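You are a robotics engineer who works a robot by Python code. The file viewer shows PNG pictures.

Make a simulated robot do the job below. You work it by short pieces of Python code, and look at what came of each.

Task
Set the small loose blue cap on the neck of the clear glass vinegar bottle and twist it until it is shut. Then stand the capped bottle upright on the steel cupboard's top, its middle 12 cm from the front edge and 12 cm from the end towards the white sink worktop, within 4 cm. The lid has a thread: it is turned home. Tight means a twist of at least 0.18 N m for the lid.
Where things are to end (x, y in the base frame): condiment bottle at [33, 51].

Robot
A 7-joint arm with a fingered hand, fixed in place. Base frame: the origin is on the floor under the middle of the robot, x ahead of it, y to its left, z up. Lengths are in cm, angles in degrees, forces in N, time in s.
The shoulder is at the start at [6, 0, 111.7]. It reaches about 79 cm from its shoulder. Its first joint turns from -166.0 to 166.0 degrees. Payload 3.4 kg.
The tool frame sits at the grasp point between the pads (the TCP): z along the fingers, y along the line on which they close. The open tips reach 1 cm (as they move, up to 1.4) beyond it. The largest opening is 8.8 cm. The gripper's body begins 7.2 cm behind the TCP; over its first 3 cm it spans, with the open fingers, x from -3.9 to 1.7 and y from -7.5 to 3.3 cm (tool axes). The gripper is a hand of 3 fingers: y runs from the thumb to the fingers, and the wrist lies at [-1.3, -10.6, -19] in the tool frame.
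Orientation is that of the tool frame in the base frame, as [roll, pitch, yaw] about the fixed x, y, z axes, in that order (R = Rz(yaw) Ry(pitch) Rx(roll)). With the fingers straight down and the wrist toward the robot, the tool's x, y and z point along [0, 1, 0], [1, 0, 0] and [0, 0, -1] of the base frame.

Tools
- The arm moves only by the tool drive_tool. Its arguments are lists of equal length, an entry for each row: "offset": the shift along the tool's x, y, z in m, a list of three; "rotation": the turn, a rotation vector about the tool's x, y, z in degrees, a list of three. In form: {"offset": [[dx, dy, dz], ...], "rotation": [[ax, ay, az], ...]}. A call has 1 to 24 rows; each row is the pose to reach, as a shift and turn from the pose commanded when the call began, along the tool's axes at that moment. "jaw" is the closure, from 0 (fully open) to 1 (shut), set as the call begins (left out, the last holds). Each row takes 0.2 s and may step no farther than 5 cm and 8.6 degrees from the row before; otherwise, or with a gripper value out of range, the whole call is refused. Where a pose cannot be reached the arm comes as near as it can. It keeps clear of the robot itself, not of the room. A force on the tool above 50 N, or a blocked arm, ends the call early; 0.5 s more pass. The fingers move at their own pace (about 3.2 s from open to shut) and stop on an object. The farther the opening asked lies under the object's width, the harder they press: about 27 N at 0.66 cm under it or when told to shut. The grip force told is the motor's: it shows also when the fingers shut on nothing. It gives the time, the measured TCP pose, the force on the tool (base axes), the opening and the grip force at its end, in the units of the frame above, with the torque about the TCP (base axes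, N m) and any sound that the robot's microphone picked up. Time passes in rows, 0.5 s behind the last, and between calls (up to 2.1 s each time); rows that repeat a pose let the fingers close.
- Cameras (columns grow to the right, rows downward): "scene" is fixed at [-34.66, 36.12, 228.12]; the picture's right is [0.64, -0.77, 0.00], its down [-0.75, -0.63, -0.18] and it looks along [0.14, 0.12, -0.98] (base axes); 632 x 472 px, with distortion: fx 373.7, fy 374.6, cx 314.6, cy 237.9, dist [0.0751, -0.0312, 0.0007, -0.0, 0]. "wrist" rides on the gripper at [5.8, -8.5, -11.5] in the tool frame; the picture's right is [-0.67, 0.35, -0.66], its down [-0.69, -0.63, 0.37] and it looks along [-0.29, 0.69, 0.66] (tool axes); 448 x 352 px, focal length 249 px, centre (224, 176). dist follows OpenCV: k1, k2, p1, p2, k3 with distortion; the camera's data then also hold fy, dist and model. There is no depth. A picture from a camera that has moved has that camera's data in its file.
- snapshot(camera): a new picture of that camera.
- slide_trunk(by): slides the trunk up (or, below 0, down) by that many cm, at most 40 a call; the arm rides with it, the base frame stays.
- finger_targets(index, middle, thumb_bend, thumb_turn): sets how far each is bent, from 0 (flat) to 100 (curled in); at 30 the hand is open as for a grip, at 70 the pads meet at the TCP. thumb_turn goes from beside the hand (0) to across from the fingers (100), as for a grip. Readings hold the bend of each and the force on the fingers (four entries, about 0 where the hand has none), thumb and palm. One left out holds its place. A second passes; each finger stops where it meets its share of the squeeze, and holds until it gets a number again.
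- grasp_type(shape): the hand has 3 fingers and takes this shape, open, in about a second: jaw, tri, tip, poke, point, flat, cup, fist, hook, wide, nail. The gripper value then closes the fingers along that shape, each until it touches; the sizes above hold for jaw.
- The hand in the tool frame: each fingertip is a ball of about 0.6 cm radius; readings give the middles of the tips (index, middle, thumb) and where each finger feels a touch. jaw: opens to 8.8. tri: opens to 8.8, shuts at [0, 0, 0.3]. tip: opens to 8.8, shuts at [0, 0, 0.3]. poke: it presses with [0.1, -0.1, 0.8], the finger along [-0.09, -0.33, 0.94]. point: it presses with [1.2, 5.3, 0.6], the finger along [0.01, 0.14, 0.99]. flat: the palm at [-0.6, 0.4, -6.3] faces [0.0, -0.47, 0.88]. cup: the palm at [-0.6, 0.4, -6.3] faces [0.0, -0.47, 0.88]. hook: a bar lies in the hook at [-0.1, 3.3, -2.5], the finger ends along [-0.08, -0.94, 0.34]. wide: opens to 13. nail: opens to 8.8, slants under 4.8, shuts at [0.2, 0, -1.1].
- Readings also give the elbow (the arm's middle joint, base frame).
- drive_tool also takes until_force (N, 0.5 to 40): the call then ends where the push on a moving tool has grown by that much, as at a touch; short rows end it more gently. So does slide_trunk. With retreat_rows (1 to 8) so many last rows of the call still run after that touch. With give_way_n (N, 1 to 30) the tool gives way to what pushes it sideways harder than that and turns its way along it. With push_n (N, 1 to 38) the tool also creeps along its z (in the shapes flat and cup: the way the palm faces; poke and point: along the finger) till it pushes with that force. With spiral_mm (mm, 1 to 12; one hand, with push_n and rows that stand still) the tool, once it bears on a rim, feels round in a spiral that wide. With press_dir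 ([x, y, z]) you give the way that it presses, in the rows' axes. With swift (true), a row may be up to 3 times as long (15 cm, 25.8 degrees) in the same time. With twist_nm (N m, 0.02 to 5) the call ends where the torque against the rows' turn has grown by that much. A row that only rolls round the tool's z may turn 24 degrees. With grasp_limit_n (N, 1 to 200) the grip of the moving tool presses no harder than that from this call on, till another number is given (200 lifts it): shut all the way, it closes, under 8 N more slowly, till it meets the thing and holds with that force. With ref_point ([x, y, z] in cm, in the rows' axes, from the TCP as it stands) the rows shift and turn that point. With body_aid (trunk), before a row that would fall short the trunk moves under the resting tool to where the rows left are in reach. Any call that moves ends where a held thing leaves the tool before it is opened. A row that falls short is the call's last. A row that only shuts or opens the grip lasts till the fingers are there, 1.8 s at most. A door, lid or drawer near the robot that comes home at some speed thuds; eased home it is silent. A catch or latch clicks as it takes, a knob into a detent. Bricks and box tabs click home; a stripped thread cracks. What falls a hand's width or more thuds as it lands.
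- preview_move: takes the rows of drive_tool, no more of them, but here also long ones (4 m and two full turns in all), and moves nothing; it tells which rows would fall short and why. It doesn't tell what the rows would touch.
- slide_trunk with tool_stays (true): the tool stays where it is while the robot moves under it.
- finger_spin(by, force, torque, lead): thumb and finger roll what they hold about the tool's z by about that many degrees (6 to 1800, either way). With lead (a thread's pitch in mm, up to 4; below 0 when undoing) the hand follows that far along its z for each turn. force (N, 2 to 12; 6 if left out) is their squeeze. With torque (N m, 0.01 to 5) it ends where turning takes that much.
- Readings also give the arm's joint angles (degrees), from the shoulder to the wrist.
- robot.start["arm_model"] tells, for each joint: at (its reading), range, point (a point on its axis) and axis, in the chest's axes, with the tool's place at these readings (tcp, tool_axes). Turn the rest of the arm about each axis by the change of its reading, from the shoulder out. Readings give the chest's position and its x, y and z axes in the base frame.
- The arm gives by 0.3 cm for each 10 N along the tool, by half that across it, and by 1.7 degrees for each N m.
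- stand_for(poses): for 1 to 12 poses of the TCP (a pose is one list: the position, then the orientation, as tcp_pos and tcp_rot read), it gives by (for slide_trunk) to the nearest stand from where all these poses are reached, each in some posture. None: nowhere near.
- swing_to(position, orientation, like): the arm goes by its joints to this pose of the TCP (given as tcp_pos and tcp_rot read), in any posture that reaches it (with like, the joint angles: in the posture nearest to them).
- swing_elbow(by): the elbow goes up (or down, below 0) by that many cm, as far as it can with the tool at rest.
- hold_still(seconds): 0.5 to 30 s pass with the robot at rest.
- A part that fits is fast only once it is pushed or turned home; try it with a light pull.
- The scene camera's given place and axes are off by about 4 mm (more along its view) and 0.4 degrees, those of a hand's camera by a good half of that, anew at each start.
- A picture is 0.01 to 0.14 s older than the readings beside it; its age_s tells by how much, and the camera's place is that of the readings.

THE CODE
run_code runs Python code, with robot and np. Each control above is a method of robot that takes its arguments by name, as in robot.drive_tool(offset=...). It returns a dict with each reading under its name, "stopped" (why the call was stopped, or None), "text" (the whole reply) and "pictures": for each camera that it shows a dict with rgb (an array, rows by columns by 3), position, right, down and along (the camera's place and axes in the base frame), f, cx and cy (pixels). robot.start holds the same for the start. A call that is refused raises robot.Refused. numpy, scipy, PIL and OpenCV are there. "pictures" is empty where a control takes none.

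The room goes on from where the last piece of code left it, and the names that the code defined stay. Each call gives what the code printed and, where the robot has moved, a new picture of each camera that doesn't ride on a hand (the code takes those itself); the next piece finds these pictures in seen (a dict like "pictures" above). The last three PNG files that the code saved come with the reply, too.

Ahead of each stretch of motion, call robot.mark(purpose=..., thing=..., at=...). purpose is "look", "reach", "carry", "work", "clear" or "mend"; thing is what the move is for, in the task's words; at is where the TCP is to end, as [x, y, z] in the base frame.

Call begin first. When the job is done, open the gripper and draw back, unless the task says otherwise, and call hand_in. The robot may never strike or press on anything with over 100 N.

Request:
begin()

```text
The code runs in /workdir/runs/start0.
time: 0.0
tcp_pos: [-9.68, 26.39, 122.63]
tcp_rot: [-180.0, 0.0, 90.1]
contact_force: [0.6, -0.2, 0.8]
moment: [0.01, 0.0, 0.01]
gripper_width: 8.75
grasp_force: 0.1
shape: jaw
bend: [30.0, 30.0, 30.0, 97.0]
finger forces: [0.0, 0.0, 0.1, 0.1, 0.0, 0.0]
fingertips: [[0.53, 4.9, 0.16], [-0.84, 5.03, 0.35], [0.01, -4.92, 0.08]]
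joint angles: [-23.7, -36.4, 78.5, 84.5, -1.1, 109.4, 97.4]
elbow: [-9.02, -2.6, 133.06]
trunk travel left (down, up): [-59.0, 0.0]
chest position: [-0.19, 0.11, 111.68]
chest axes: [[1.0, -0.0004, 0.0015], [0.0004, 1.0, -0.0008], [-0.0015, 0.0008, 1.0]]
at 0 s; pictures: scene
```

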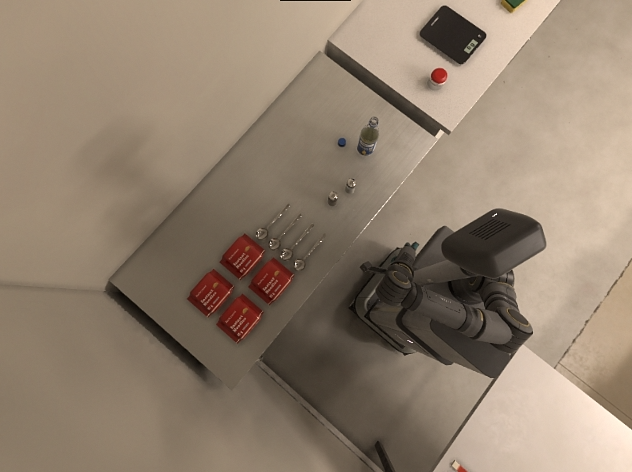

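```python
import cv2, json
from PIL import Image
s=robot.start
for k,v in s.items():
    if k!='pictures': print(k, v)
for c,p in s['pictures'].items():
    print(c,{k:v for k,v in p.items() if k!='rgb'})
im=s['pictures']['scene']['rgb']
Image.fromarray(im[90:230,290:460]).resize((1190,980),Image.BICUBIC).save('a.png')
w=robot.snapshot(camera='wrist')
print(w['text'])
p=w['pictures']['wrist']
print({k:v for k,v in p.items() if k!='rgb'})
Image.fromarray(p['rgb']).resize((896,704),Image.BICUBIC).save('b.png')
```

```text
stopped None
text time: 0.0
tcp_pos: [-9.68, 26.39, 122.63]
tcp_rot: [-180.0, 0.0, 90.1]
contact_force: [0.6, -0.2, 0.8]
moment: [0.01, 0.0, 0.01]
gripper_width: 8.75
grasp_force: 0.1
shape: jaw
bend: [30.0, 30.0, 30.0, 97.0]
finger forces: [0.0, 0.0, 0.1, 0.1, 0.0, 0.0]
fingertips: [[0.53, 4.9, 0.16], [-0.84, 5.03, 0.35], [0.01, -4.92, 0.08]]
joint angles: [-23.7, -36.4, 78.5, 84.5, -1.1, 109.4, 97.4]
elbow: [-9.02, -2.6, 133.06]
trunk travel left (down, up): [-59.0, 0.0]
chest position: [-0.19, 0.11, 111.68]
chest axes: [[1.0, -0.0004, 0.0015], [0.0004, 1.0, -0.0008], [-0.0015, 0.0008, 1.0]]
time 0.0
tcp_pos [-9.68, 26.39, 122.63]
tcp_rot [-180.0, 0.0, 90.1]
contact_force [0.6, -0.2, 0.8]
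moment [0.01, 0.0, 0.01]
gripper_width 8.75
grasp_force 0.1
shape jaw
bend [30.0, 30.0, 30.0, 97.0]
finger forces [0.0, 0.0, 0.1, 0.1, 0.0, 0.0]
fingertips [[0.53, 4.9, 0.16], [-0.84, 5.03, 0.35], [0.01, -4.92, 0.08]]
joint angles [-23.7, -36.4, 78.5, 84.5, -1.1, 109.4, 97.4]
elbow [-9.02, -2.6, 133.06]
trunk travel left (down, up) [-59.0, 0.0]
chest position [-0.19, 0.11, 111.68]
chest axes [[1.0, -0.0004, 0.0015], [0.0004, 1.0, -0.0008], [-0.0015, 0.0008, 1.0]]
arm_model {'at': [-23.73, -36.41, 78.51, 84.51, -1.07, 109.39, 97.41], 'range': [[-164.0, 164.0], [-84.0, 118.0], [-147.0, 147.0], [2.0, 147.0], [-164.0, 164.0], [-115.0, 115.0], [-172.0, 172.0]], 'point': [[6.14, -0.08, -15.33], [6.17, -0.09, 0.03], [1.93, -1.96, 6.32], [-8.8, -3.04, 21.41], [-13.53, 5.12, 26.06], [-19.83, 24.85, 30.2], [-15.63, 24.88, 24.6]], 'axis': [[-0.0015, 0.0008, -1.0], [-0.4025, 0.9154, 0.0013], [-0.5422, -0.2396, 0.8054], [-0.803, -0.1346, -0.5806], [-0.2983, 0.9342, 0.1959], [-0.7932, -0.1284, -0.5953], [0.5999, 0.0039, -0.8001]], 'slides': [False, False, False, False, False, False, False], 'tcp': [-9.29, 26.2, 11.2], 'tool_axes': [[-0.0019, 1.0, 0.0034], [1.0, 0.0019, -0.0024], [-0.0024, 0.0034, -1.0]]}
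scene {'position': array([-34.66,  36.12, 228.12]), 'right': array([ 0.6441, -0.765 ,  0.    ]), 'down': array([-0.7521, -0.6332, -0.1826]), 'along': array([ 0.1397,  0.1176, -0.9832]), 'f': 373.7, 'cx': 314.6, 'cy': 237.9, 'fy': 374.6, 'dist': array([ 0.0751, -0.0312,  0.0007, -0.    ,  0.    ]), 'model': 'radial', 'age_s': 0.02}
wrist {'position': array([-18.06,  32.26, 134.33]), 'right': array([ 0.3493, -0.6697,  0.6554]), 'down': array([-0.6276, -0.6865, -0.3671]), 'along': array([ 0.6957, -0.2831, -0.6602]), 'f': 248.9, 'cx': 224.0, 'cy': 176.0, 'age_s': 0.028}
taken
{'position': array([-18.06,  32.26, 134.33]), 'right': array([ 0.3493, -0.6697,  0.6554]), 'down': array([-0.6276, -0.6865, -0.3671]), 'along': array([ 0.6957, -0.2831, -0.6602]), 'f': 248.9, 'cx': 224.0, 'cy': 176.0, 'age_s': 0.028}
at 0 s; pictures: a.png, b.png
```

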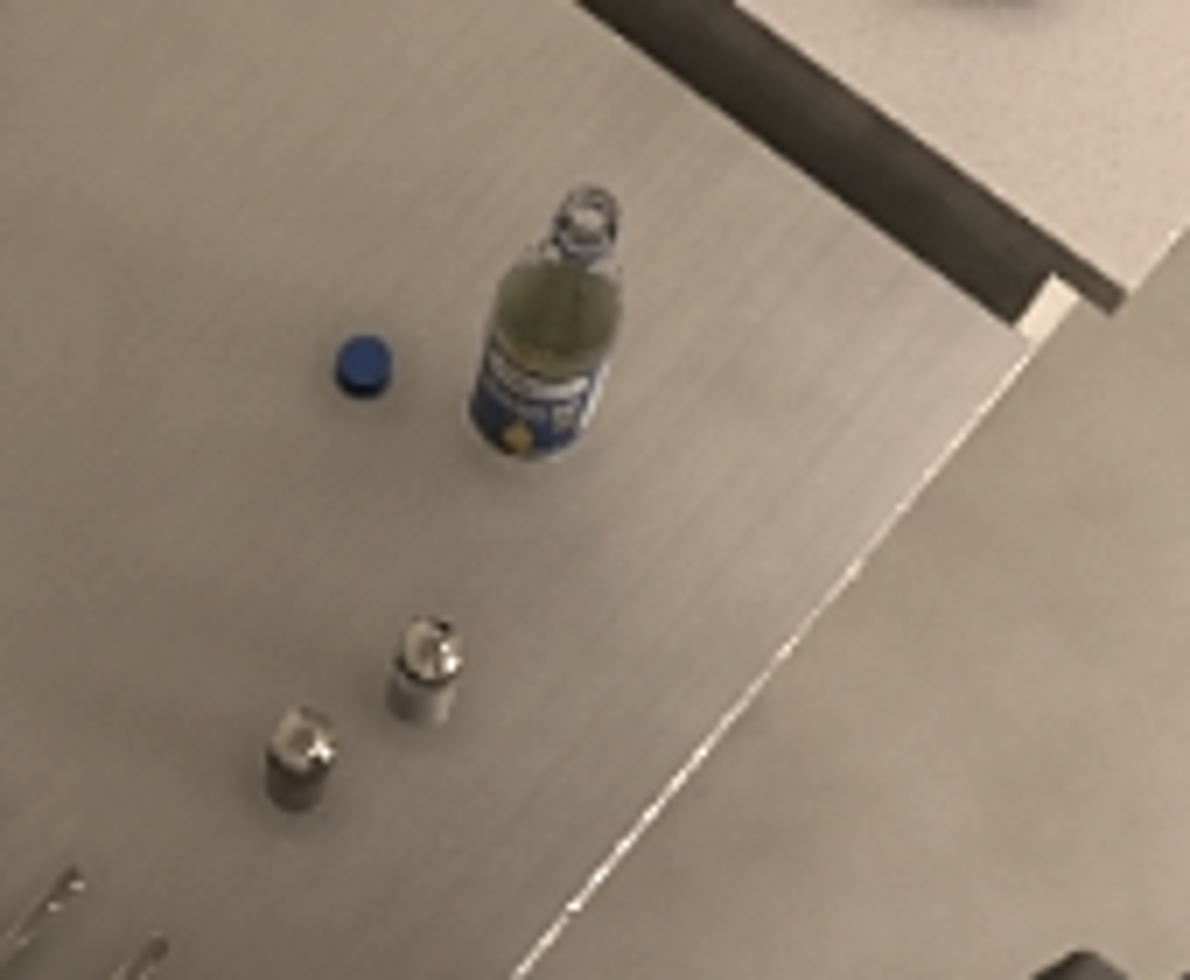

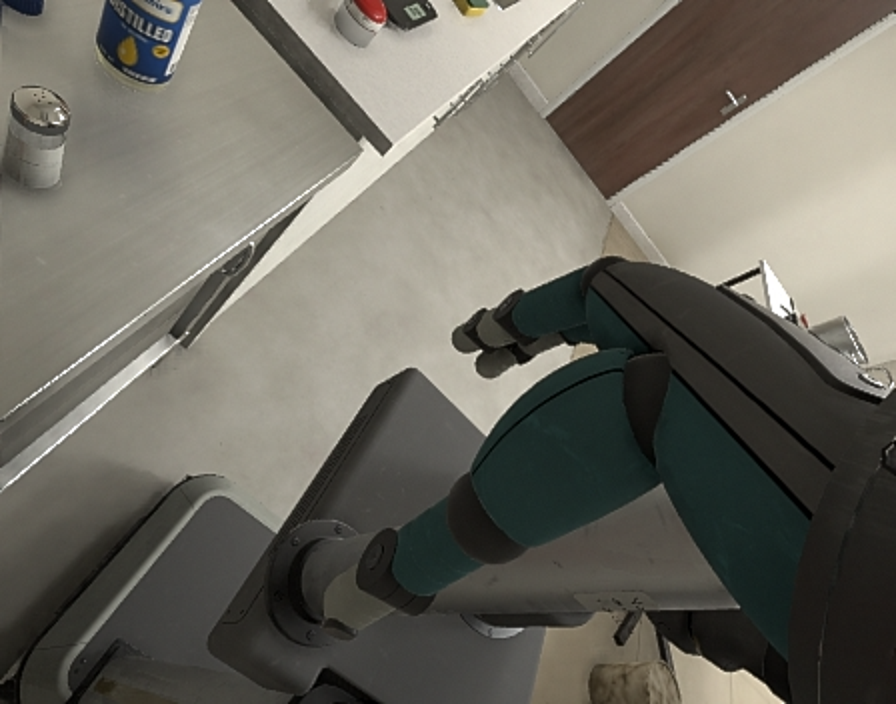

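```python
from scipy.spatial.transform import Rotation as Rot
S0=robot.start['pictures']['scene']; W0=p
def camK(c):
    return np.array([[c['f'],0,c['cx']],[0,c.get('fy',c['f']),c['cy']],[0,0,1]]), np.array(c.get('dist',np.zeros(5)),float)
def camR(c): return np.array([c['right'],c['down'],c['along']],float)
def ray(c,u,v):
    K,d=camK(c)
    x=cv2.undistortPoints(np.array([[[u,v]]],float),K,d)[0,0]
    r=camR(c).T@np.array([x[0],x[1],1]); return np.array(c['position'],float), r/np.linalg.norm(r)
def proj(c,P):
    K,d=camK(c); P=np.atleast_2d(np.array(P,float))
    Q=(P-c['position'])@camR(c).T
    return cv2.projectPoints(Q,np.zeros(3),np.zeros(3),K,d)[0][:,0]
def onz(c,u,v,z):
    o,r=ray(c,u,v); return o+r*(z-o[2])/r[2]
def tri(*obs):
    A=np.zeros((3,3));b=np.zeros(3);rs=[]
    for c,u,v in obs:
        o,r=ray(c,u,v);M=np.eye(3)-np.outer(r,r);A+=M;b+=M@o;rs.append((o,M))
    P=np.linalg.solve(A,b); return P,[round(np.linalg.norm(M@(P-o)),2) for o,M in rs]
def crop(c,u0,v0,u1,v1,k,name,pts=None,grid=10):
    im=np.array(Image.fromarray(c['rgb'][v0:v1,u0:u1]).resize(((u1-u0)*k,(v1-v0)*k),Image.BICUBIC))
    if grid:
        for u in range((u0//grid+1)*grid,u1,grid):
            x=int((u-u0+.5)*k); cv2.line(im,(x,0),(x,8),(255,255,0),1); cv2.putText(im,str(u),(x-12,20),0,0.4,(255,255,0),1)
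        for v in range((v0//grid+1)*grid,v1,grid):
            y=int((v-v0+.5)*k); cv2.line(im,(0,y),(8,y),(255,255,0),1); cv2.putText(im,str(v),(10,y+4),0,0.4,(255,255,0),1)
    if pts is not None:
        for u,v in pts:
            cv2.circle(im,(int((u-u0+.5)*k),int((v-v0+.5)*k)),1,(255,0,0),-1)
    Image.fromarray(im).save(name)
    return im
np.set_printoptions(precision=2,suppress=True)
f=lambda x,y:(290+x/7-.5,90+y/7-.5)
g=lambda x,y:(x/2-.5,y/2-.5)
print('corner',tri((S0,*f(1036,340)),(W0,*g(362,150))))
print('shaker top',tri((S0,*f(432,645)),(W0,*g(41,99))))
print('red', tri((S0,439,74),(W0,*g(372,6))))
crop(W0,0,0,200,130,6,'b.png')
crop(S0,330,110,390,165,18,'a.png')
```

```text
corner (array([47.14, 41.04, 88.49]), [np.float64(0.44), np.float64(0.44)])
shaker top (array([ 8.59, 54.9 , 97.31]), [np.float64(0.11), np.float64(0.11)])
red (array([64.25, 55.86, 95.59]), [np.float64(0.77), np.float64(0.77)])
at 0 s; pictures: b.png, a.png
```

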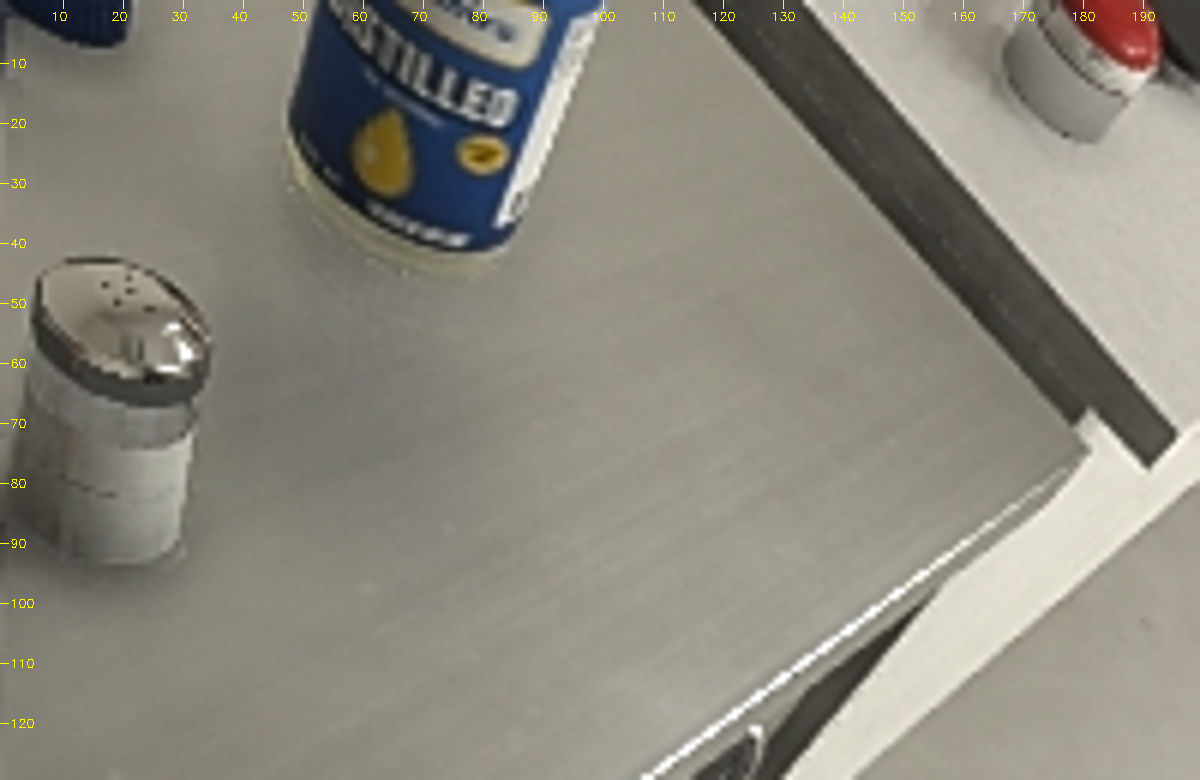

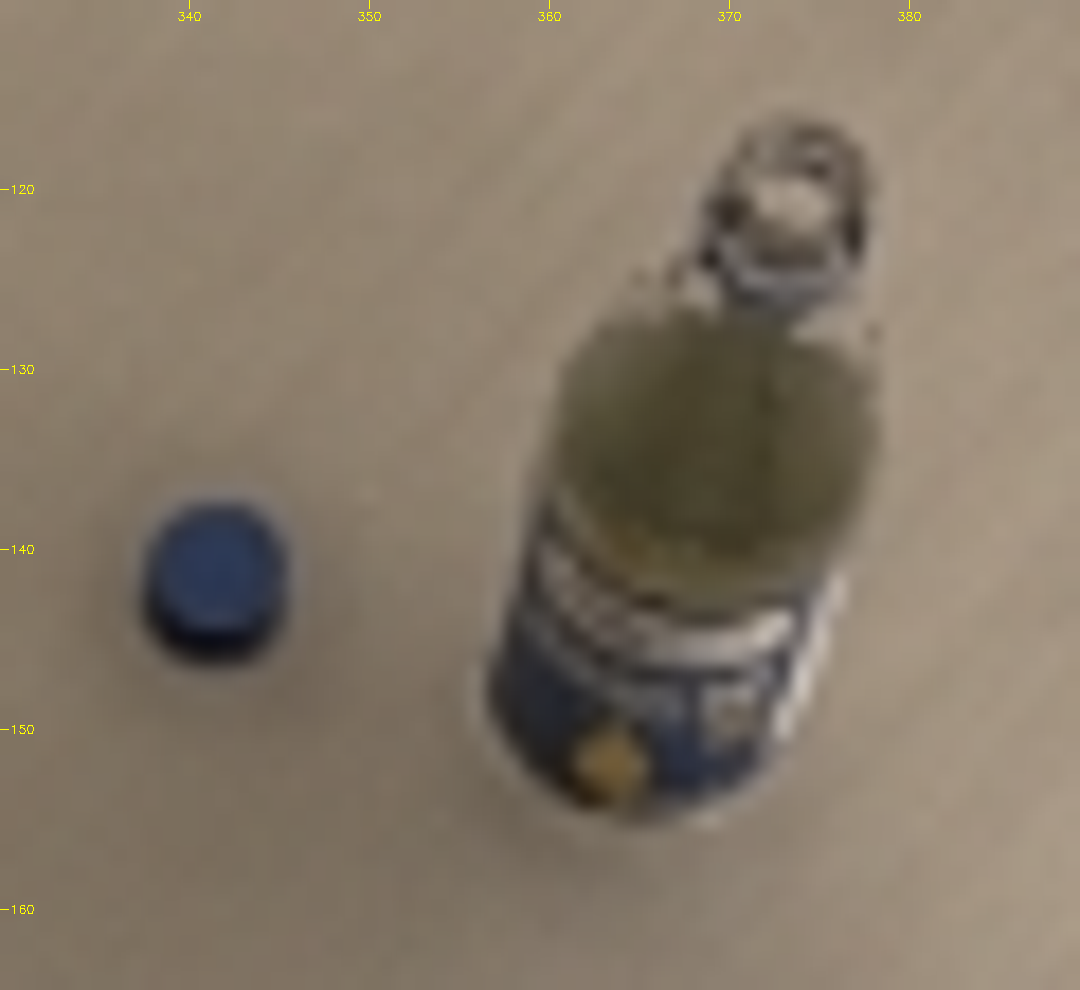

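```python
print('drop',tri((S0,363.3,152),(W0,63,26)))
for z in (88,89,90,91,92):
    print(z,'corner',onz(S0,*f(1036,340),z),onz(W0,181,74.5,z),'edge',onz(S0,*f(520,975),z),onz(W0,107,129,z),onz(W0,*g(0,420),z),onz(S0,234,389,z))
    print('   cap',onz(S0,341.5,141,z+1.6),'base',onz(S0,364.8,147.5,z), 'back',onz(S0,320,52,z),onz(S0,110,281,z))
for z in (106,108,110,112,114,116): print(z,onz(S0,373.7,120,z))
def circ(c,r,z,n=40):
    t=np.linspace(0,2*np.pi,n,endpoint=False); return np.c_[c[0]+r*np.cos(t),c[1]+r*np.sin(t),np.full(n,z)]
```

```text
drop (array([22.09, 59.27, 93.26]), [np.float64(0.26), np.float64(0.26)])
88 corner [47.34 41.48 88.  ] [48.14 40.62 88.  ] edge [ 0.08 40.76 88.  ] [15.44 40.57 88.  ] [-7.51 40.4  88.  ] [-73.96  39.91  88.  ]
   cap [21.49 69.53 89.6 ] base [25.96 61.09 88.  ] back [ 46.3  101.37  88.  ] [-75.25  99.91  88.  ]
89 corner [46.76 41.45 89.  ] [46.72 40.44 89.  ] edge [-0.17 40.73 89.  ] [14.72 40.4  89.  ] [-7.74 40.22 89.  ] [-73.68  39.88  89.  ]
   cap [21.08 69.29 90.6 ] base [25.53 60.92 89.  ] back [ 45.73 100.9   89.  ] [-74.96  99.45  89.  ]
90 corner [46.17 41.41 90.  ] [45.29 40.26 90.  ] edge [-0.42 40.7  90.  ] [13.99 40.22 90.  ] [-7.97 40.05 90.  ] [-73.4   39.86  90.  ]
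   cap [20.68 69.05 91.6 ] base [25.09 60.74 90.  ] back [ 45.15 100.44  90.  ] [-74.67  99.    90.  ]
91 corner [45.59 41.37 91.  ] [43.86 40.08 91.  ] edge [-0.67 40.66 91.  ] [13.27 40.04 91.  ] [-8.19 39.87 91.  ] [-73.12  39.83  91.  ]
   cap [20.27 68.81 92.6 ] base [24.66 60.56 91.  ] back [44.57 99.97 91.  ] [-74.38  98.54  91.  ]
92 corner [45.   41.33 92.  ] [42.43 39.9  92.  ] edge [-0.91 40.63 92.  ] [12.55 39.86 92.  ] [-8.42 39.7  92.  ] [-72.84  39.8   92.  ]
   cap [19.87 68.57 93.6 ] base [24.23 60.38 92.  ] back [43.99 99.5  92.  ] [-74.09  98.09  92.  ]
106 [ 28.04  61.87 106.  ]
108 [ 27.02  61.45 108.  ]
110 [ 25.99  61.03 110.  ]
112 [ 24.96  60.61 112.  ]
114 [ 23.94  60.19 114.  ]
116 [ 22.91  59.76 116.  ]
at 0 s; pictures: none, as the robot has not moved
```

```python
from scipy.optimize import least_squares
AM=robot.start['arm_model']
q0=np.array(AM['at']); PT=np.array(AM['point']); AX=np.array(AM['axis']); AX/=np.linalg.norm(AX,axis=1)[:,None]; RG=np.array(AM['range'])
CH=np.array(robot.start['chest position']); CA=np.array(robot.start['chest axes']).T
def fk(q,ch=None):
    ch=CH if ch is None else ch
    R=np.eye(3);t=np.zeros(3);pts=[]
    for i in range(7):
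        pts.append(R@PT[i]+t)
        Ri=Rot.from_rotvec(AX[i]*np.radians(q[i]-q0[i])).as_matrix()
        t=R@(PT[i]-Ri@PT[i])+t; R=R@Ri
    P=R@np.array(AM['tcp'])+t; Rt=R@np.array(AM['tool_axes']).T
    return CA@P+ch, CA@Rt, np.array(pts)@CA.T+ch
def ik(P,R,qi,w=0.002,ch=None):
    qi=np.clip(qi,RG[:,0]+.01,RG[:,1]-.01)
    def res(q):
        p_,R_,_=fk(q,ch)
        return np.r_[p_-P,np.degrees(Rot.from_matrix(R_@R.T).as_rotvec())*.3,(q-qi)*w]
    r=least_squares(res,qi,bounds=(RG[:,0],RG[:,1]))
    return r.x,np.linalg.norm(r.fun[:6])
def rpy(R): return Rot.from_matrix(R).as_euler('xyz',degrees=True)
def Rof(e): return Rot.from_euler('xyz',e,degrees=True).as_matrix()
P_,R_,pts=fk(q0);print(P_,rpy(R_),pts, R_.T@(pts[5]-P_), R_.T@(pts[6]-P_))
for q4 in (2,10,15,20,25,30,40,50):
    q=q0.copy();q[3]=q4;_,_,pp=fk(q);print(q4,np.linalg.norm(pp[5]-pp[1]))
for yaw in (130,150,160,170,180,200):
    print(yaw, robot.stand_for(poses=[[20.8,68.8,91,180,0,yaw]])['text'],'|',robot.stand_for(poses=[[25.2,60.3,111.5,180,0,yaw]])['text'])
crop(S0,340,220,480,350,8,'a.png',pts=proj(S0,np.r_[pts,[P_],[W0['position']]]));
```

```text
[ -9.49  26.32 122.85] [-179.95   -0.15   90.09] [[  5.97   0.02  96.36]
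 [  5.98   0.02 111.72]
 [  1.73  -1.85 118.  ]
 [ -9.02  -2.91 133.08]
 [-13.76   5.26 137.72]
 [-20.06  24.99 141.83]
 [-15.85  25.02 136.24]] [ -1.27 -10.59 -18.98] [ -1.26  -6.37 -13.39]
2 57.21877435552817
10 57.48872915968377
15 57.51632346779014
20 57.43525566064016
25 57.24568354196271
30 56.94797622208467
40 56.03068548867535
50 54.69053517936808
130 by: None | by: None
150 by: None | by: None
160 by: None | by: None
170 by: None | by: None
180 by: None | by: None
200 by: None | by: None
at 0 s; pictures: scene, a.png
```

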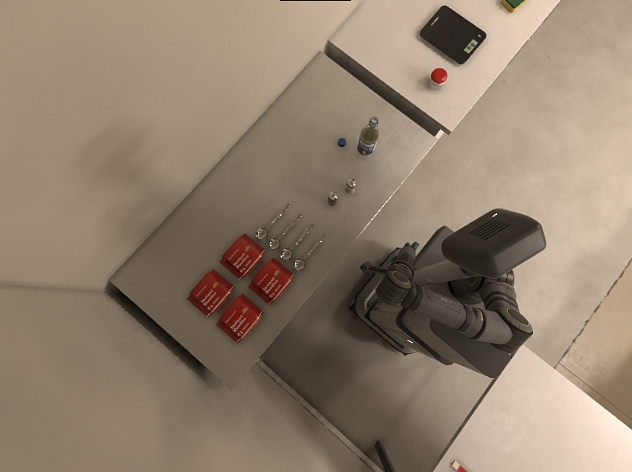

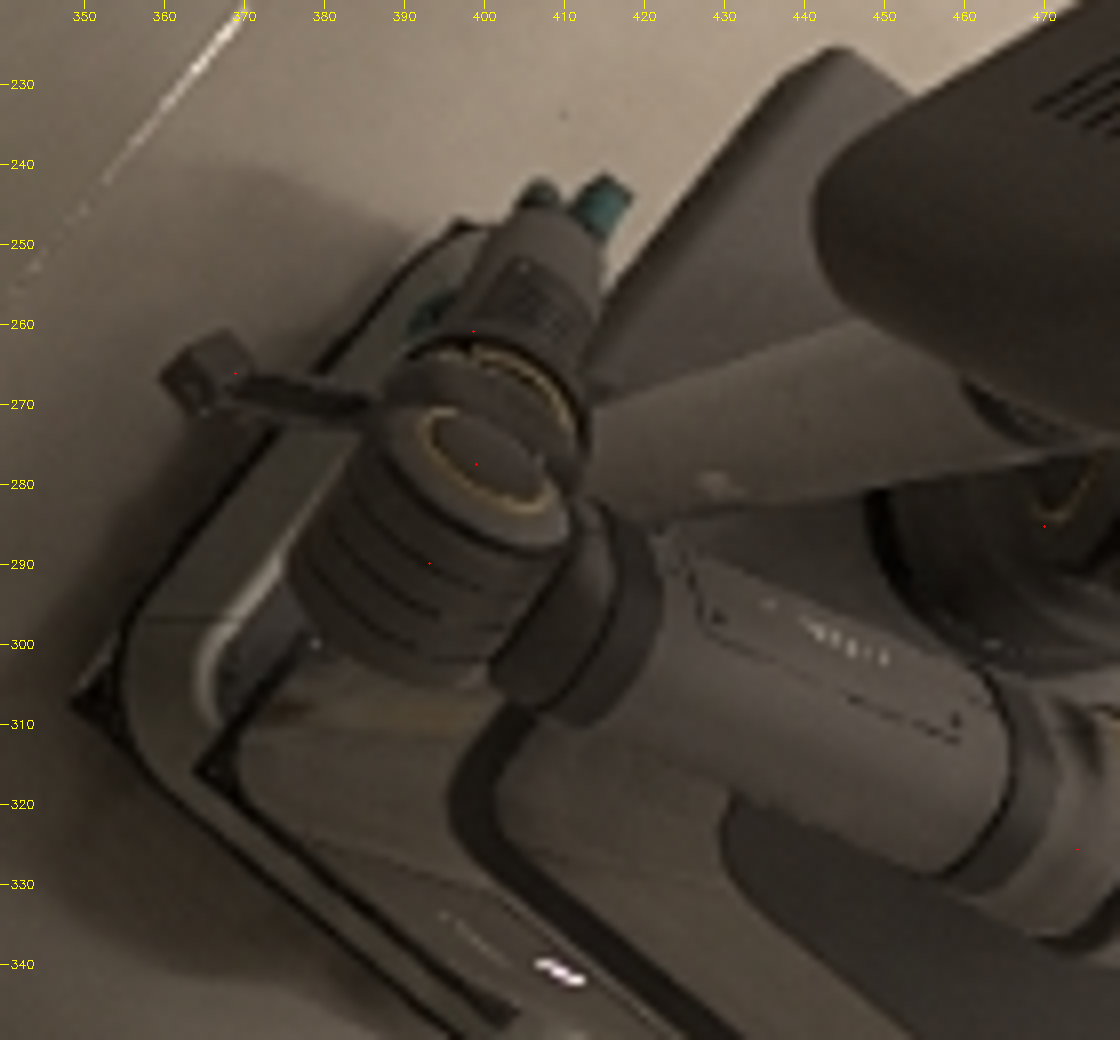

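```python
def Rz(a): return Rot.from_euler('z',a,degrees=True).as_matrix()
def Rx(a): return Rot.from_euler('x',a,degrees=True).as_matrix()
def Ry(a): return Rot.from_euler('y',a,degrees=True).as_matrix()
WR=np.array([-1.27,-10.59,-18.98]); SH=np.array([5.98,0.02,111.72])
def Rtool(yaw,ax=0,ay=0): return Rof([180,0,yaw])@Rx(ax)@Ry(ay)
def wd(P,R): return np.linalg.norm(np.array(P)+R@WR-SH)
cur=dict(P=np.array(robot.start['tcp_pos']),R=Rof(robot.start['tcp_rot']))
def rows(poses,P0=None,R0=None):
    P0=cur['P'] if P0 is None else P0; R0=cur['R'] if R0 is None else R0
    return dict(offset=[(R0.T@(np.array(P)-P0)/100).tolist() for P,R in poses],rotation=[np.degrees(Rot.from_matrix(R0.T@R).as_rotvec()).tolist() for P,R in poses])
for P in ([25.2,60.3,111.5],[20.8,68.8,91]):
  for ax in (0,-2,-4,-6,-8,-10,-13,-16,-20):
    R=Rtool(168,ax,0)
    r=robot.preview_move(**rows([(P,R)]))
    print(P,ax,R@WR,round(wd(P,R),1),robot.stand_for(poses=[list(P)+list(rpy(R))])['text'],'|',r['text'].replace('\n',' '))
print(r)
```

```text
.6]]
[25.2, 60.3, 111.5] -2 [ -1.1  -11.26  18.6 ] 55.4 by: None | would fall short: row 1 (row 1: the arm would meet the robot's body; short by 43.2 cm and 67.0 degrees; another posture of the arm reaches the last pose; with body_aid the robot looks for a place from which the rows are in reach) fingertips at the last pose, as now bent (base frame): [[25.9, 65.1, 111.7], [27.3, 65.0, 111.6], [24.3, 55.4, 111.5]]
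[25.2, 60.3, 111.5] -4 [ -1.23 -11.89  18.2 ] 54.7 by: None | would fall short: row 1 (row 1: the arm would meet the robot's body; short by 43.2 cm and 67.0 degrees; another posture of the arm reaches the last pose; with body_aid the robot looks for a place from which the rows are in reach) fingertips at the last pose, as now bent (base frame): [[25.9, 65.1, 111.9], [27.3, 65.0, 111.8], [24.3, 55.4, 111.3]]
[25.2, 60.3, 111.5] -6 [ -1.36 -12.51  17.77] 53.9 by: 0.0 | would fall short: row 1 (row 1: the arm would meet the robot's body; short by 43.1 cm and 67.0 degrees; another posture of the arm reaches the last pose; with body_aid the robot looks for a place from which the rows are in reach) fingertips at the last pose, as now bent (base frame): [[25.9, 65.1, 112.1], [27.3, 65.0, 112.0], [24.3, 55.4, 111.1]]
[25.2, 60.3, 111.5] -8 [ -1.49 -13.11  17.32] 53.2 by: 0.0 | would fall short: row 1 (row 1: the arm would meet the robot's body; short by 42.4 cm and 67.0 degrees; another posture of the arm reaches the last pose; with body_aid the robot looks for a place from which the rows are in reach) fingertips at the last pose, as now bent (base frame): [[25.9, 65.1, 112.3], [27.3, 64.9, 112.2], [24.3, 55.4, 111.0]]
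[25.2, 60.3, 111.5] -10 [ -1.61 -13.69  16.85] 52.5 by: 0.0 | would fall short: row 1 (row 1: the arm would meet the robot's body; short by 42.3 cm and 67.0 degrees; another posture of the arm reaches the last pose; with body_aid the robot looks for a place from which the rows are in reach) fingertips at the last pose, as now bent (base frame): [[25.9, 65.1, 112.4], [27.3, 64.9, 112.3], [24.3, 55.4, 110.8]]
[25.2, 60.3, 111.5] -13 [ -1.79 -14.53  16.11] 51.5 by: 0.0 | would fall short: row 1 (row 1: the arm would meet the robot's body; short by 42.1 cm and 66.0 degrees; another posture of the arm reaches the last pose; with body_aid the robot looks for a place from which the rows are in reach) fingertips at the last pose, as now bent (base frame): [[25.9, 65.1, 112.7], [27.3, 64.9, 112.6], [24.3, 55.5, 110.5]]
[25.2, 60.3, 111.5] -16 [ -1.96 -15.34  15.33] 50.5 by: 0.0 | would fall short: row 1 (row 1: the arm would meet the robot's body; short by 42.4 cm and 67.0 degrees; another posture of the arm reaches the last pose; with body_aid the robot looks for a place from which the rows are in reach) fingertips at the last pose, as now bent (base frame): [[25.8, 65.0, 112.9], [27.2, 64.8, 112.9], [24.4, 55.6, 110.3]]
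[25.2, 60.3, 111.5] -20 [ -2.18 -16.35  14.21] 49.2 by: 0.0 | would fall short: row 1 (row 1: the arm would meet the robot's body; short by 42.1 cm and 68.0 degrees; another posture of the arm reaches the last pose; with body_aid the robot looks for a place from which the rows are in reach) fingertips at the last pose, as now bent (base frame): [[25.8, 64.9, 113.3], [27.2, 64.8, 113.2], [24.4, 55.7, 109.9]]
[20.8, 68.8, 91] 0 [ -0.96 -10.62  18.98] 59.8 by: None | would fall short: row 1 (row 1: the arm would meet the robot's body; short by 51.6 cm and 66.0 degrees; no clear posture reaches the last pose from here; it does with the tool turned by [29.0, -6.0, 0.0] degrees about the base axes; with body_aid the robot looks for a place from which the rows are in reach) fingertips at the last pose, as now bent (base frame): [[21.5, 73.7, 91.1], [22.8, 73.5, 91.0], [19.9, 63.9, 91.2]]
[20.8, 68.8, 91] -2 [ -1.1  -11.26  18.6 ] 59.2 by: None | would fall short: row 1 (row 1: the arm would meet the robot's body; short by 51.4 cm and 66.0 degrees; no clear posture reaches the last pose from here; it does with the tool turned by [29.0, -6.0, 0.0] degrees about the base axes; with body_aid the robot looks for a place from which the rows are in reach) fingertips at the last pose, as now bent (base frame): [[21.5, 73.7, 91.3], [22.8, 73.5, 91.2], [19.9, 63.9, 91.0]]
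[20.8, 68.8, 91] -4 [ -1.23 -11.89  18.2 ] 58.5 by: None | would fall short: row 1 (row 1: the arm would meet the robot's body; short by 50.4 cm and 64.0 degrees; no clear posture reaches the last pose from here; it does with the tool turned by [29.0, -6.0, 0.0] degrees about the base axes; with body_aid the robot looks for a place from which the rows are in reach) fingertips at the last pose, as now bent (base frame): [[21.5, 73.7, 91.4], [22.8, 73.5, 91.3], [19.9, 63.9, 90.8]]
[20.8, 68.8, 91] -6 [ -1.36 -12.51  17.77] 57.9 by: None | would fall short: row 1 (row 1: the arm would meet the robot's body; short by 49.3 cm and 63.0 degrees; no clear posture reaches the last pose from here; it does with the tool turned by [29.0, -6.0, 0.0] degrees about the base axes; with body_aid the robot looks for a place from which the rows are in reach) fingertips at the last pose, as now bent (base frame): [[21.5, 73.7, 91.6], [22.8, 73.5, 91.5], [19.9, 63.9, 90.7]]
[20.8, 68.8, 91] -8 [ -1.49 -13.11  17.32] 57.3 by: None | would fall short: row 1 (row 1: the arm would meet the robot's body; short by 48.1 cm and 61.0 degrees; another posture of the arm reaches the last pose; with body_aid the robot looks for a place from which the rows are in reach) fingertips at the last pose, as now bent (base frame): [[21.5, 73.7, 91.8], [22.8, 73.5, 91.7], [19.9, 64.0, 90.5]]
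[20.8, 68.8, 91] -10 [ -1.61 -13.69  16.85] 56.8 by: None | would fall short: row 1 (row 1: the arm would meet the robot's body; short by 50.4 cm and 65.0 degrees; another posture of the arm reaches the last pose; with body_aid the robot looks for a place from which the rows are in reach) fingertips at the last pose, as now bent (base frame): [[21.4, 73.7, 92.0], [22.8, 73.5, 91.9], [19.9, 64.0, 90.3]]
[20.8, 68.8, 91] -13 [ -1.79 -14.53  16.11] 56.0 by: None | would fall short: row 1 (row 1: the arm would meet the robot's body; short by 49.1 cm and 64.0 degrees; another posture of the arm reaches the last pose; with body_aid the robot looks for a place from which the rows are in reach) fingertips at the last pose, as now bent (base frame): [[21.4, 73.6, 92.2], [22.8, 73.4, 92.1], [19.9, 64.1, 90.1]]
[20.8, 68.8, 91] -16 [ -1.96 -15.34  15.33] 55.2 by: None | would fall short: row 1 (row 1: the arm would meet the robot's body; short by 47.8 cm and 62.0 degrees; another posture of the arm reaches the last pose; with body_aid the robot looks for a place from which the rows are in reach) fingertips at the last pose, as now bent (base frame): [[21.4, 73.6, 92.5], [22.8, 73.4, 92.4], [19.9, 64.1, 89.8]]
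[20.8, 68.8, 91] -20 [ -2.18 -16.35  14.21] 54.3 by: 0.0 | would fall short: row 1 (row 1: the arm would meet the robot's body; short by 48.1 cm and 64.0 degrees; another posture of the arm reaches the last pose; with body_aid the robot looks for a place from which the rows are in reach) fingertips at the last pose, as now bent (base frame): [[21.4, 73.5, 92.8], [22.8, 73.3, 92.7], [20.0, 64.2, 89.5]]
{'stopped': None, 'text': "would fall short: row 1 (row 1: the arm would meet the robot's body; short by 48.1 cm and 64.0 degrees; another posture of the arm reaches the last pose; with body_aid the robot looks for a place from which the rows are in reach)\nfingertips at the last pose, as now bent (base frame): [[21.4, 73.5, 92.8], [22.8, 73.3, 92.7], [20.0, 64.2, 89.5]]", 'would fall short': "row 1 (row 1: the arm would meet the robot's body; short by 48.1 cm and 64.0 degrees; another posture of the arm reaches the last pose; with body_aid the robot looks for a place from which the rows are in reach)", 'fingertips at the last pose, as now bent (base frame)': [[21.4, 73.5, 92.8], [22.8, 73.3, 92.7], [20.0, 64.2, 89.5]], 'pictures': {}}
at 0 s; pictures: scene
```

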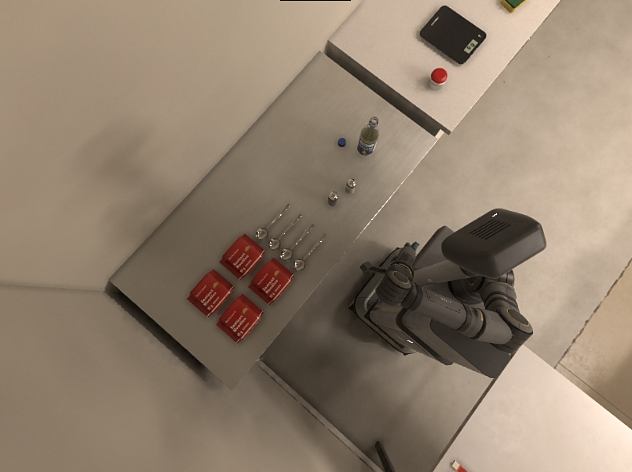

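```python
ZT=89.6
BOT=np.array([25.2,60.3]); CAP=np.array([20.8,68.8]); SHK=[np.array([8.6,54.9]),onz(S0,*f(305,738),97.3)[:2]]
print(SHK, onz(S0,495,243,150),onz(S0,495,243,160),onz(S0,445,245,155),onz(S0,497,210,155),onz(S0,495,277,155),onz(S0,545,245,155))
def seg(a,b,ra,rb,n=6):
    return [np.r_[np.array(a)*(1-t)+np.array(b)*t,ra*(1-t)+rb*t] for t in np.linspace(0,1,n)]
def handS(h):
    s=[]
    s+=seg(WR,WR+np.array([0,.6,.8])*8,4.0,3.5,5)+[np.r_[WR,5.5]]
    s+=seg([-1.1,-5,-10.5],[-1.0,1.0,-7.8],2.8,2.8)
    for x0,x1 in((1.0,.5),(-1.4,-.9)):
        s+=seg([x0,2.3,-7.2],[x0,3.6+h*.3,-3.3],1,1)+seg([x0,3.6+h*.3,-3.3],[x1,h,.6],1,.6)
    s+=seg([0,-3.3,-8],[0,-3.2-h*.3,-3.5],1.5,1.1)+seg([0,-3.2-h*.3,-3.5],[0,-h,.6],1.1,.6)
    s+=seg([6.2,-9.5,-12.5],[1,-8,-15],2.3,1)
    return np.array(s)
def dB(X,B=None):
    B=BOT if B is None else B
    r=np.linalg.norm(X[:,:2]-B,axis=1); z=X[:,2]-ZT
    pr=np.array([(3.4,zz) for zz in np.arange(0,15.6,.5)]+[(3.4-1.9*t,15.5+4*t) for t in np.linspace(0,1,8)]+[(1.5,zz) for zz in np.arange(19.5,22.1,.5)]+[(0,22)])
    return np.min(np.hypot(np.maximum(r[:,None]-pr[:,0],0),z[:,None]-pr[:,1]),axis=1)
def dS(X):
    return np.min([np.hypot(np.maximum(np.linalg.norm(X[:,:2]-s_,axis=1)-2.1,0),np.maximum(X[:,2]-97.6,0)) for s_ in SHK],axis=0)
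def clear(P,R,h=3.2):
    s=handS(h); X=s[:,:3]@R.T+P; rad=s[:,3]
    Wp=P+R@WR; fa=np.array(seg(Wp,Wp+(SH-Wp)*.5,4.3,4.5,10)); X=np.r_[X,fa[:,:3]]; rad=np.r_[rad,fa[:,3]]
    return (dB(X)-rad).min(),(dS(X)-rad).min()
out=[]
Pc=np.r_[CAP,ZT+1.6]
T=np.array([[.5,2.1,.7],[-.9,2.1,.7],[0,-2.1,.7]])
for yaw in range(60,220,4):
  for ax in range(-30,10,2):
    for ay in range(-50,51,5):
        R=Rtool(yaw,ax,ay); P=np.r_[CAP,ZT+1.1]-R@np.array([-.1,0,.7])
        if wd(P,R)>56.6: continue
        hz=(T@R.T)[:,2]; cb,cs=clear(P,R)
        if cb>1.3 and cs>1.3: out.append((np.ptp(hz),yaw,ax,ay,wd(P,R),cb,cs))
out.sort()
print(np.array(out[:25])); print(np.array([o for o in out if o[3]>=0][:12]));print(np.array([o for o in out if abs(o[3])<=15][:12]))
```

```text
[array([ 8.6, 54.9]), array([ 0.37, 56.84])] [ -0.11  15.95 150.  ] [ -4.53  18.53 160.  ] [ -8.83  24.34 155.  ] [  3.37  20.78 155.  ] [ -7.76  13.44 155.  ] [  3.44   9.81 155.  ]
[[  0.9  212.     4.   -40.    55.6    1.33   1.37]
 [  0.98 216.     8.   -45.    55.26   1.47   1.9 ]
 [  0.98 216.     6.   -45.    54.9    1.35   2.06]
 [  0.99 212.     0.   -45.    54.05   1.34   1.33]
 [  1.02 144.   -14.     0.    56.53   1.43   4.25]
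 [  1.06 216.     8.   -50.    54.39   1.51   1.79]
 [  1.07 216.     6.   -50.    54.06   1.4    1.92]
 [  1.09 152.   -14.    -5.    56.4    1.62   3.09]
 [  1.16 140.   -16.     0.    56.59   1.7    3.68]
 [  1.16 144.   -16.     0.    56.08   1.42   3.78]
 [  1.17 160.   -14.   -10.    56.15   1.63   1.78]
 [  1.17 156.   -14.   -10.    56.56   2.15   2.53]
 [  1.23 148.   -16.    -5.    56.38   1.97   3.41]
 [  1.23 152.   -16.    -5.    55.92   1.61   2.6 ]
 [  1.3  140.   -18.     0.    56.19   1.72   3.07]
 [  1.3  144.   -18.     0.    55.66   1.42   3.18]
 [  1.31 152.   -16.   -10.    56.59   2.49   2.98]
 [  1.31 156.   -16.   -10.    56.07   2.12   2.09]
 [  1.31 164.   -14.   -20.    56.56   3.13   1.31]
 [  1.34 132.   -18.     5.    56.37   1.38   2.88]
 [  1.37 144.   -18.    -5.    56.51   2.26   3.08]
 [  1.37 148.   -18.    -5.    55.94   1.96   2.99]
 [  1.37 152.   -18.    -5.    55.46   1.6    2.14]
 [  1.38 160.   -16.   -15.    56.13   2.62   1.54]
 [  1.44 140.   -20.     0.    55.81   1.72   2.48]]
[[  1.02 144.   -14.     0.    56.53   1.43   4.25]
 [  1.16 140.   -16.     0.    56.59   1.7    3.68]
 [  1.16 144.   -16.     0.    56.08   1.42   3.78]
 [  1.3  140.   -18.     0.    56.19   1.72   3.07]
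 [  1.3  144.   -18.     0.    55.66   1.42   3.18]
 [  1.34 132.   -18.     5.    56.37   1.38   2.88]
 [  1.44 140.   -20.     0.    55.81   1.72   2.48]
 [  1.44 144.   -20.     0.    55.26   1.42   2.57]
 [  1.44 136.   -20.     0.    56.45   1.95   2.47]
 [  1.48 132.   -20.     5.    56.05   1.4    2.3 ]
 [  1.57 140.   -22.     0.    55.47   1.72   1.88]
 [  1.57 144.   -22.     0.    54.89   1.44   1.95]]
[[  1.02 144.   -14.     0.    56.53   1.43   4.25]
 [  1.09 152.   -14.    -5.    56.4    1.62   3.09]
 [  1.16 140.   -16.     0.    56.59   1.7    3.68]
 [  1.16 144.   -16.     0.    56.08   1.42   3.78]
 [  1.17 160.   -14.   -10.    56.15   1.63   1.78]
 [  1.17 156.   -14.   -10.    56.56   2.15   2.53]
 [  1.23 148.   -16.    -5.    56.38   1.97   3.41]
 [  1.23 152.   -16.    -5.    55.92   1.61   2.6 ]
 [  1.3  140.   -18.     0.    56.19   1.72   3.07]
 [  1.3  144.   -18.     0.    55.66   1.42   3.18]
 [  1.31 152.   -16.   -10.    56.59   2.49   2.98]
 [  1.31 156.   -16.   -10.    56.07   2.12   2.09]]
at 0 s; pictures: none, as the robot has not moved
```

```python
crop(S0,330,190,570,400,5,'a.png',pts=proj(S0,np.r_[pts,[P_],[W0['position']]]),grid=20);
print(proj(S0,pts))
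```

```text
[[470.06 285.35]
 [490.82 282.45]
 [497.86 296.69]
 [505.96 332.24]
 [474.23 325.7 ]
 [393.23 289.9 ]
 [399.03 277.58]]
at 0 s; pictures: a.png
```

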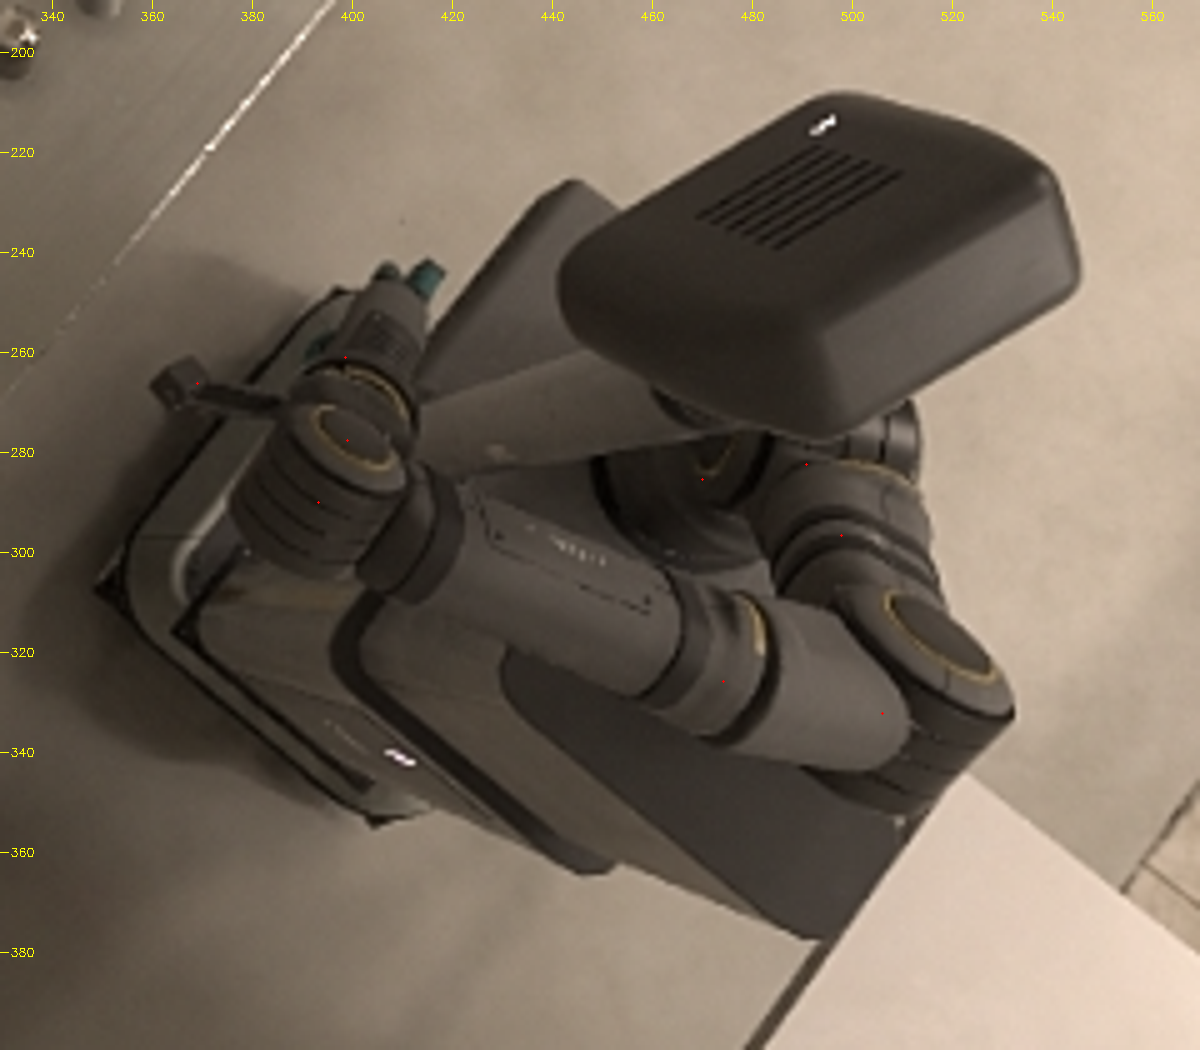

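```python
crop(W0,100,170,448,352,4,'b.png',grid=20);
for z in (40,50,60,70,80,90,100,110,120,130):
    print(z,onz(S0,418,275,z),onz(S0,455,269,z),onz(W0,160,291,z),onz(W0,290,275,z))
for z in (75,90): print([onz(S0,u,v,z) for u,v in((523,346),(435,471),(631,425))])
Image.fromarray(S0['rgb']).resize((1264,944),Image.BICUBIC).save('a.png')
```

```text
40 [10.97  6.99 40.  ] [25.17 -5.12 40.  ] [11.79 -8.19 40.  ] [ 62.29 -77.18  40.  ]
50 [ 8.54  8.54 50.  ] [21.99 -2.93 50.  ] [ 8.63 -3.9  50.  ] [ 53.77 -65.58  50.  ]
60 [ 6.12 10.09 60.  ] [18.81 -0.74 60.  ] [ 5.46  0.39 60.  ] [ 45.25 -53.98  60.  ]
70 [ 3.69 11.64 70.  ] [15.63  1.45 70.  ] [ 2.3   4.68 70.  ] [ 36.74 -42.38  70.  ]
80 [ 1.27 13.18 80.  ] [12.45  3.65 80.  ] [-0.87  8.96 80.  ] [ 28.22 -30.77  80.  ]
90 [-1.16 14.73 90.  ] [ 9.27  5.84 90.  ] [-4.03 13.25 90.  ] [ 19.7  -19.17  90.  ]
100 [ -3.59  16.28 100.  ] [  6.09   8.03 100.  ] [ -7.2   17.54 100.  ] [ 11.18  -7.57 100.  ]
110 [ -6.01  17.83 110.  ] [  2.91  10.22 110.  ] [-10.36  21.83 110.  ] [  2.66   4.03 110.  ]
120 [ -8.44  19.38 120.  ] [ -0.27  12.42 120.  ] [-13.53  26.12 120.  ] [ -5.85  15.63 120.  ]
130 [-10.86  20.93 130.  ] [ -3.45  14.61 130.  ] [-16.69  30.4  130.  ] [-14.37  27.24 130.  ]
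[array([  6.59, -34.5 ,  75.  ]), array([-50.51, -34.54,  75.  ]), array([  8.66, -79.23,  75.  ])]
[array([  2.55, -27.58,  90.  ]), array([-48.96, -27.62,  90.  ]), array([  4.42, -67.93,  90.  ])]
at 0 s; pictures: b.png, a.png
```

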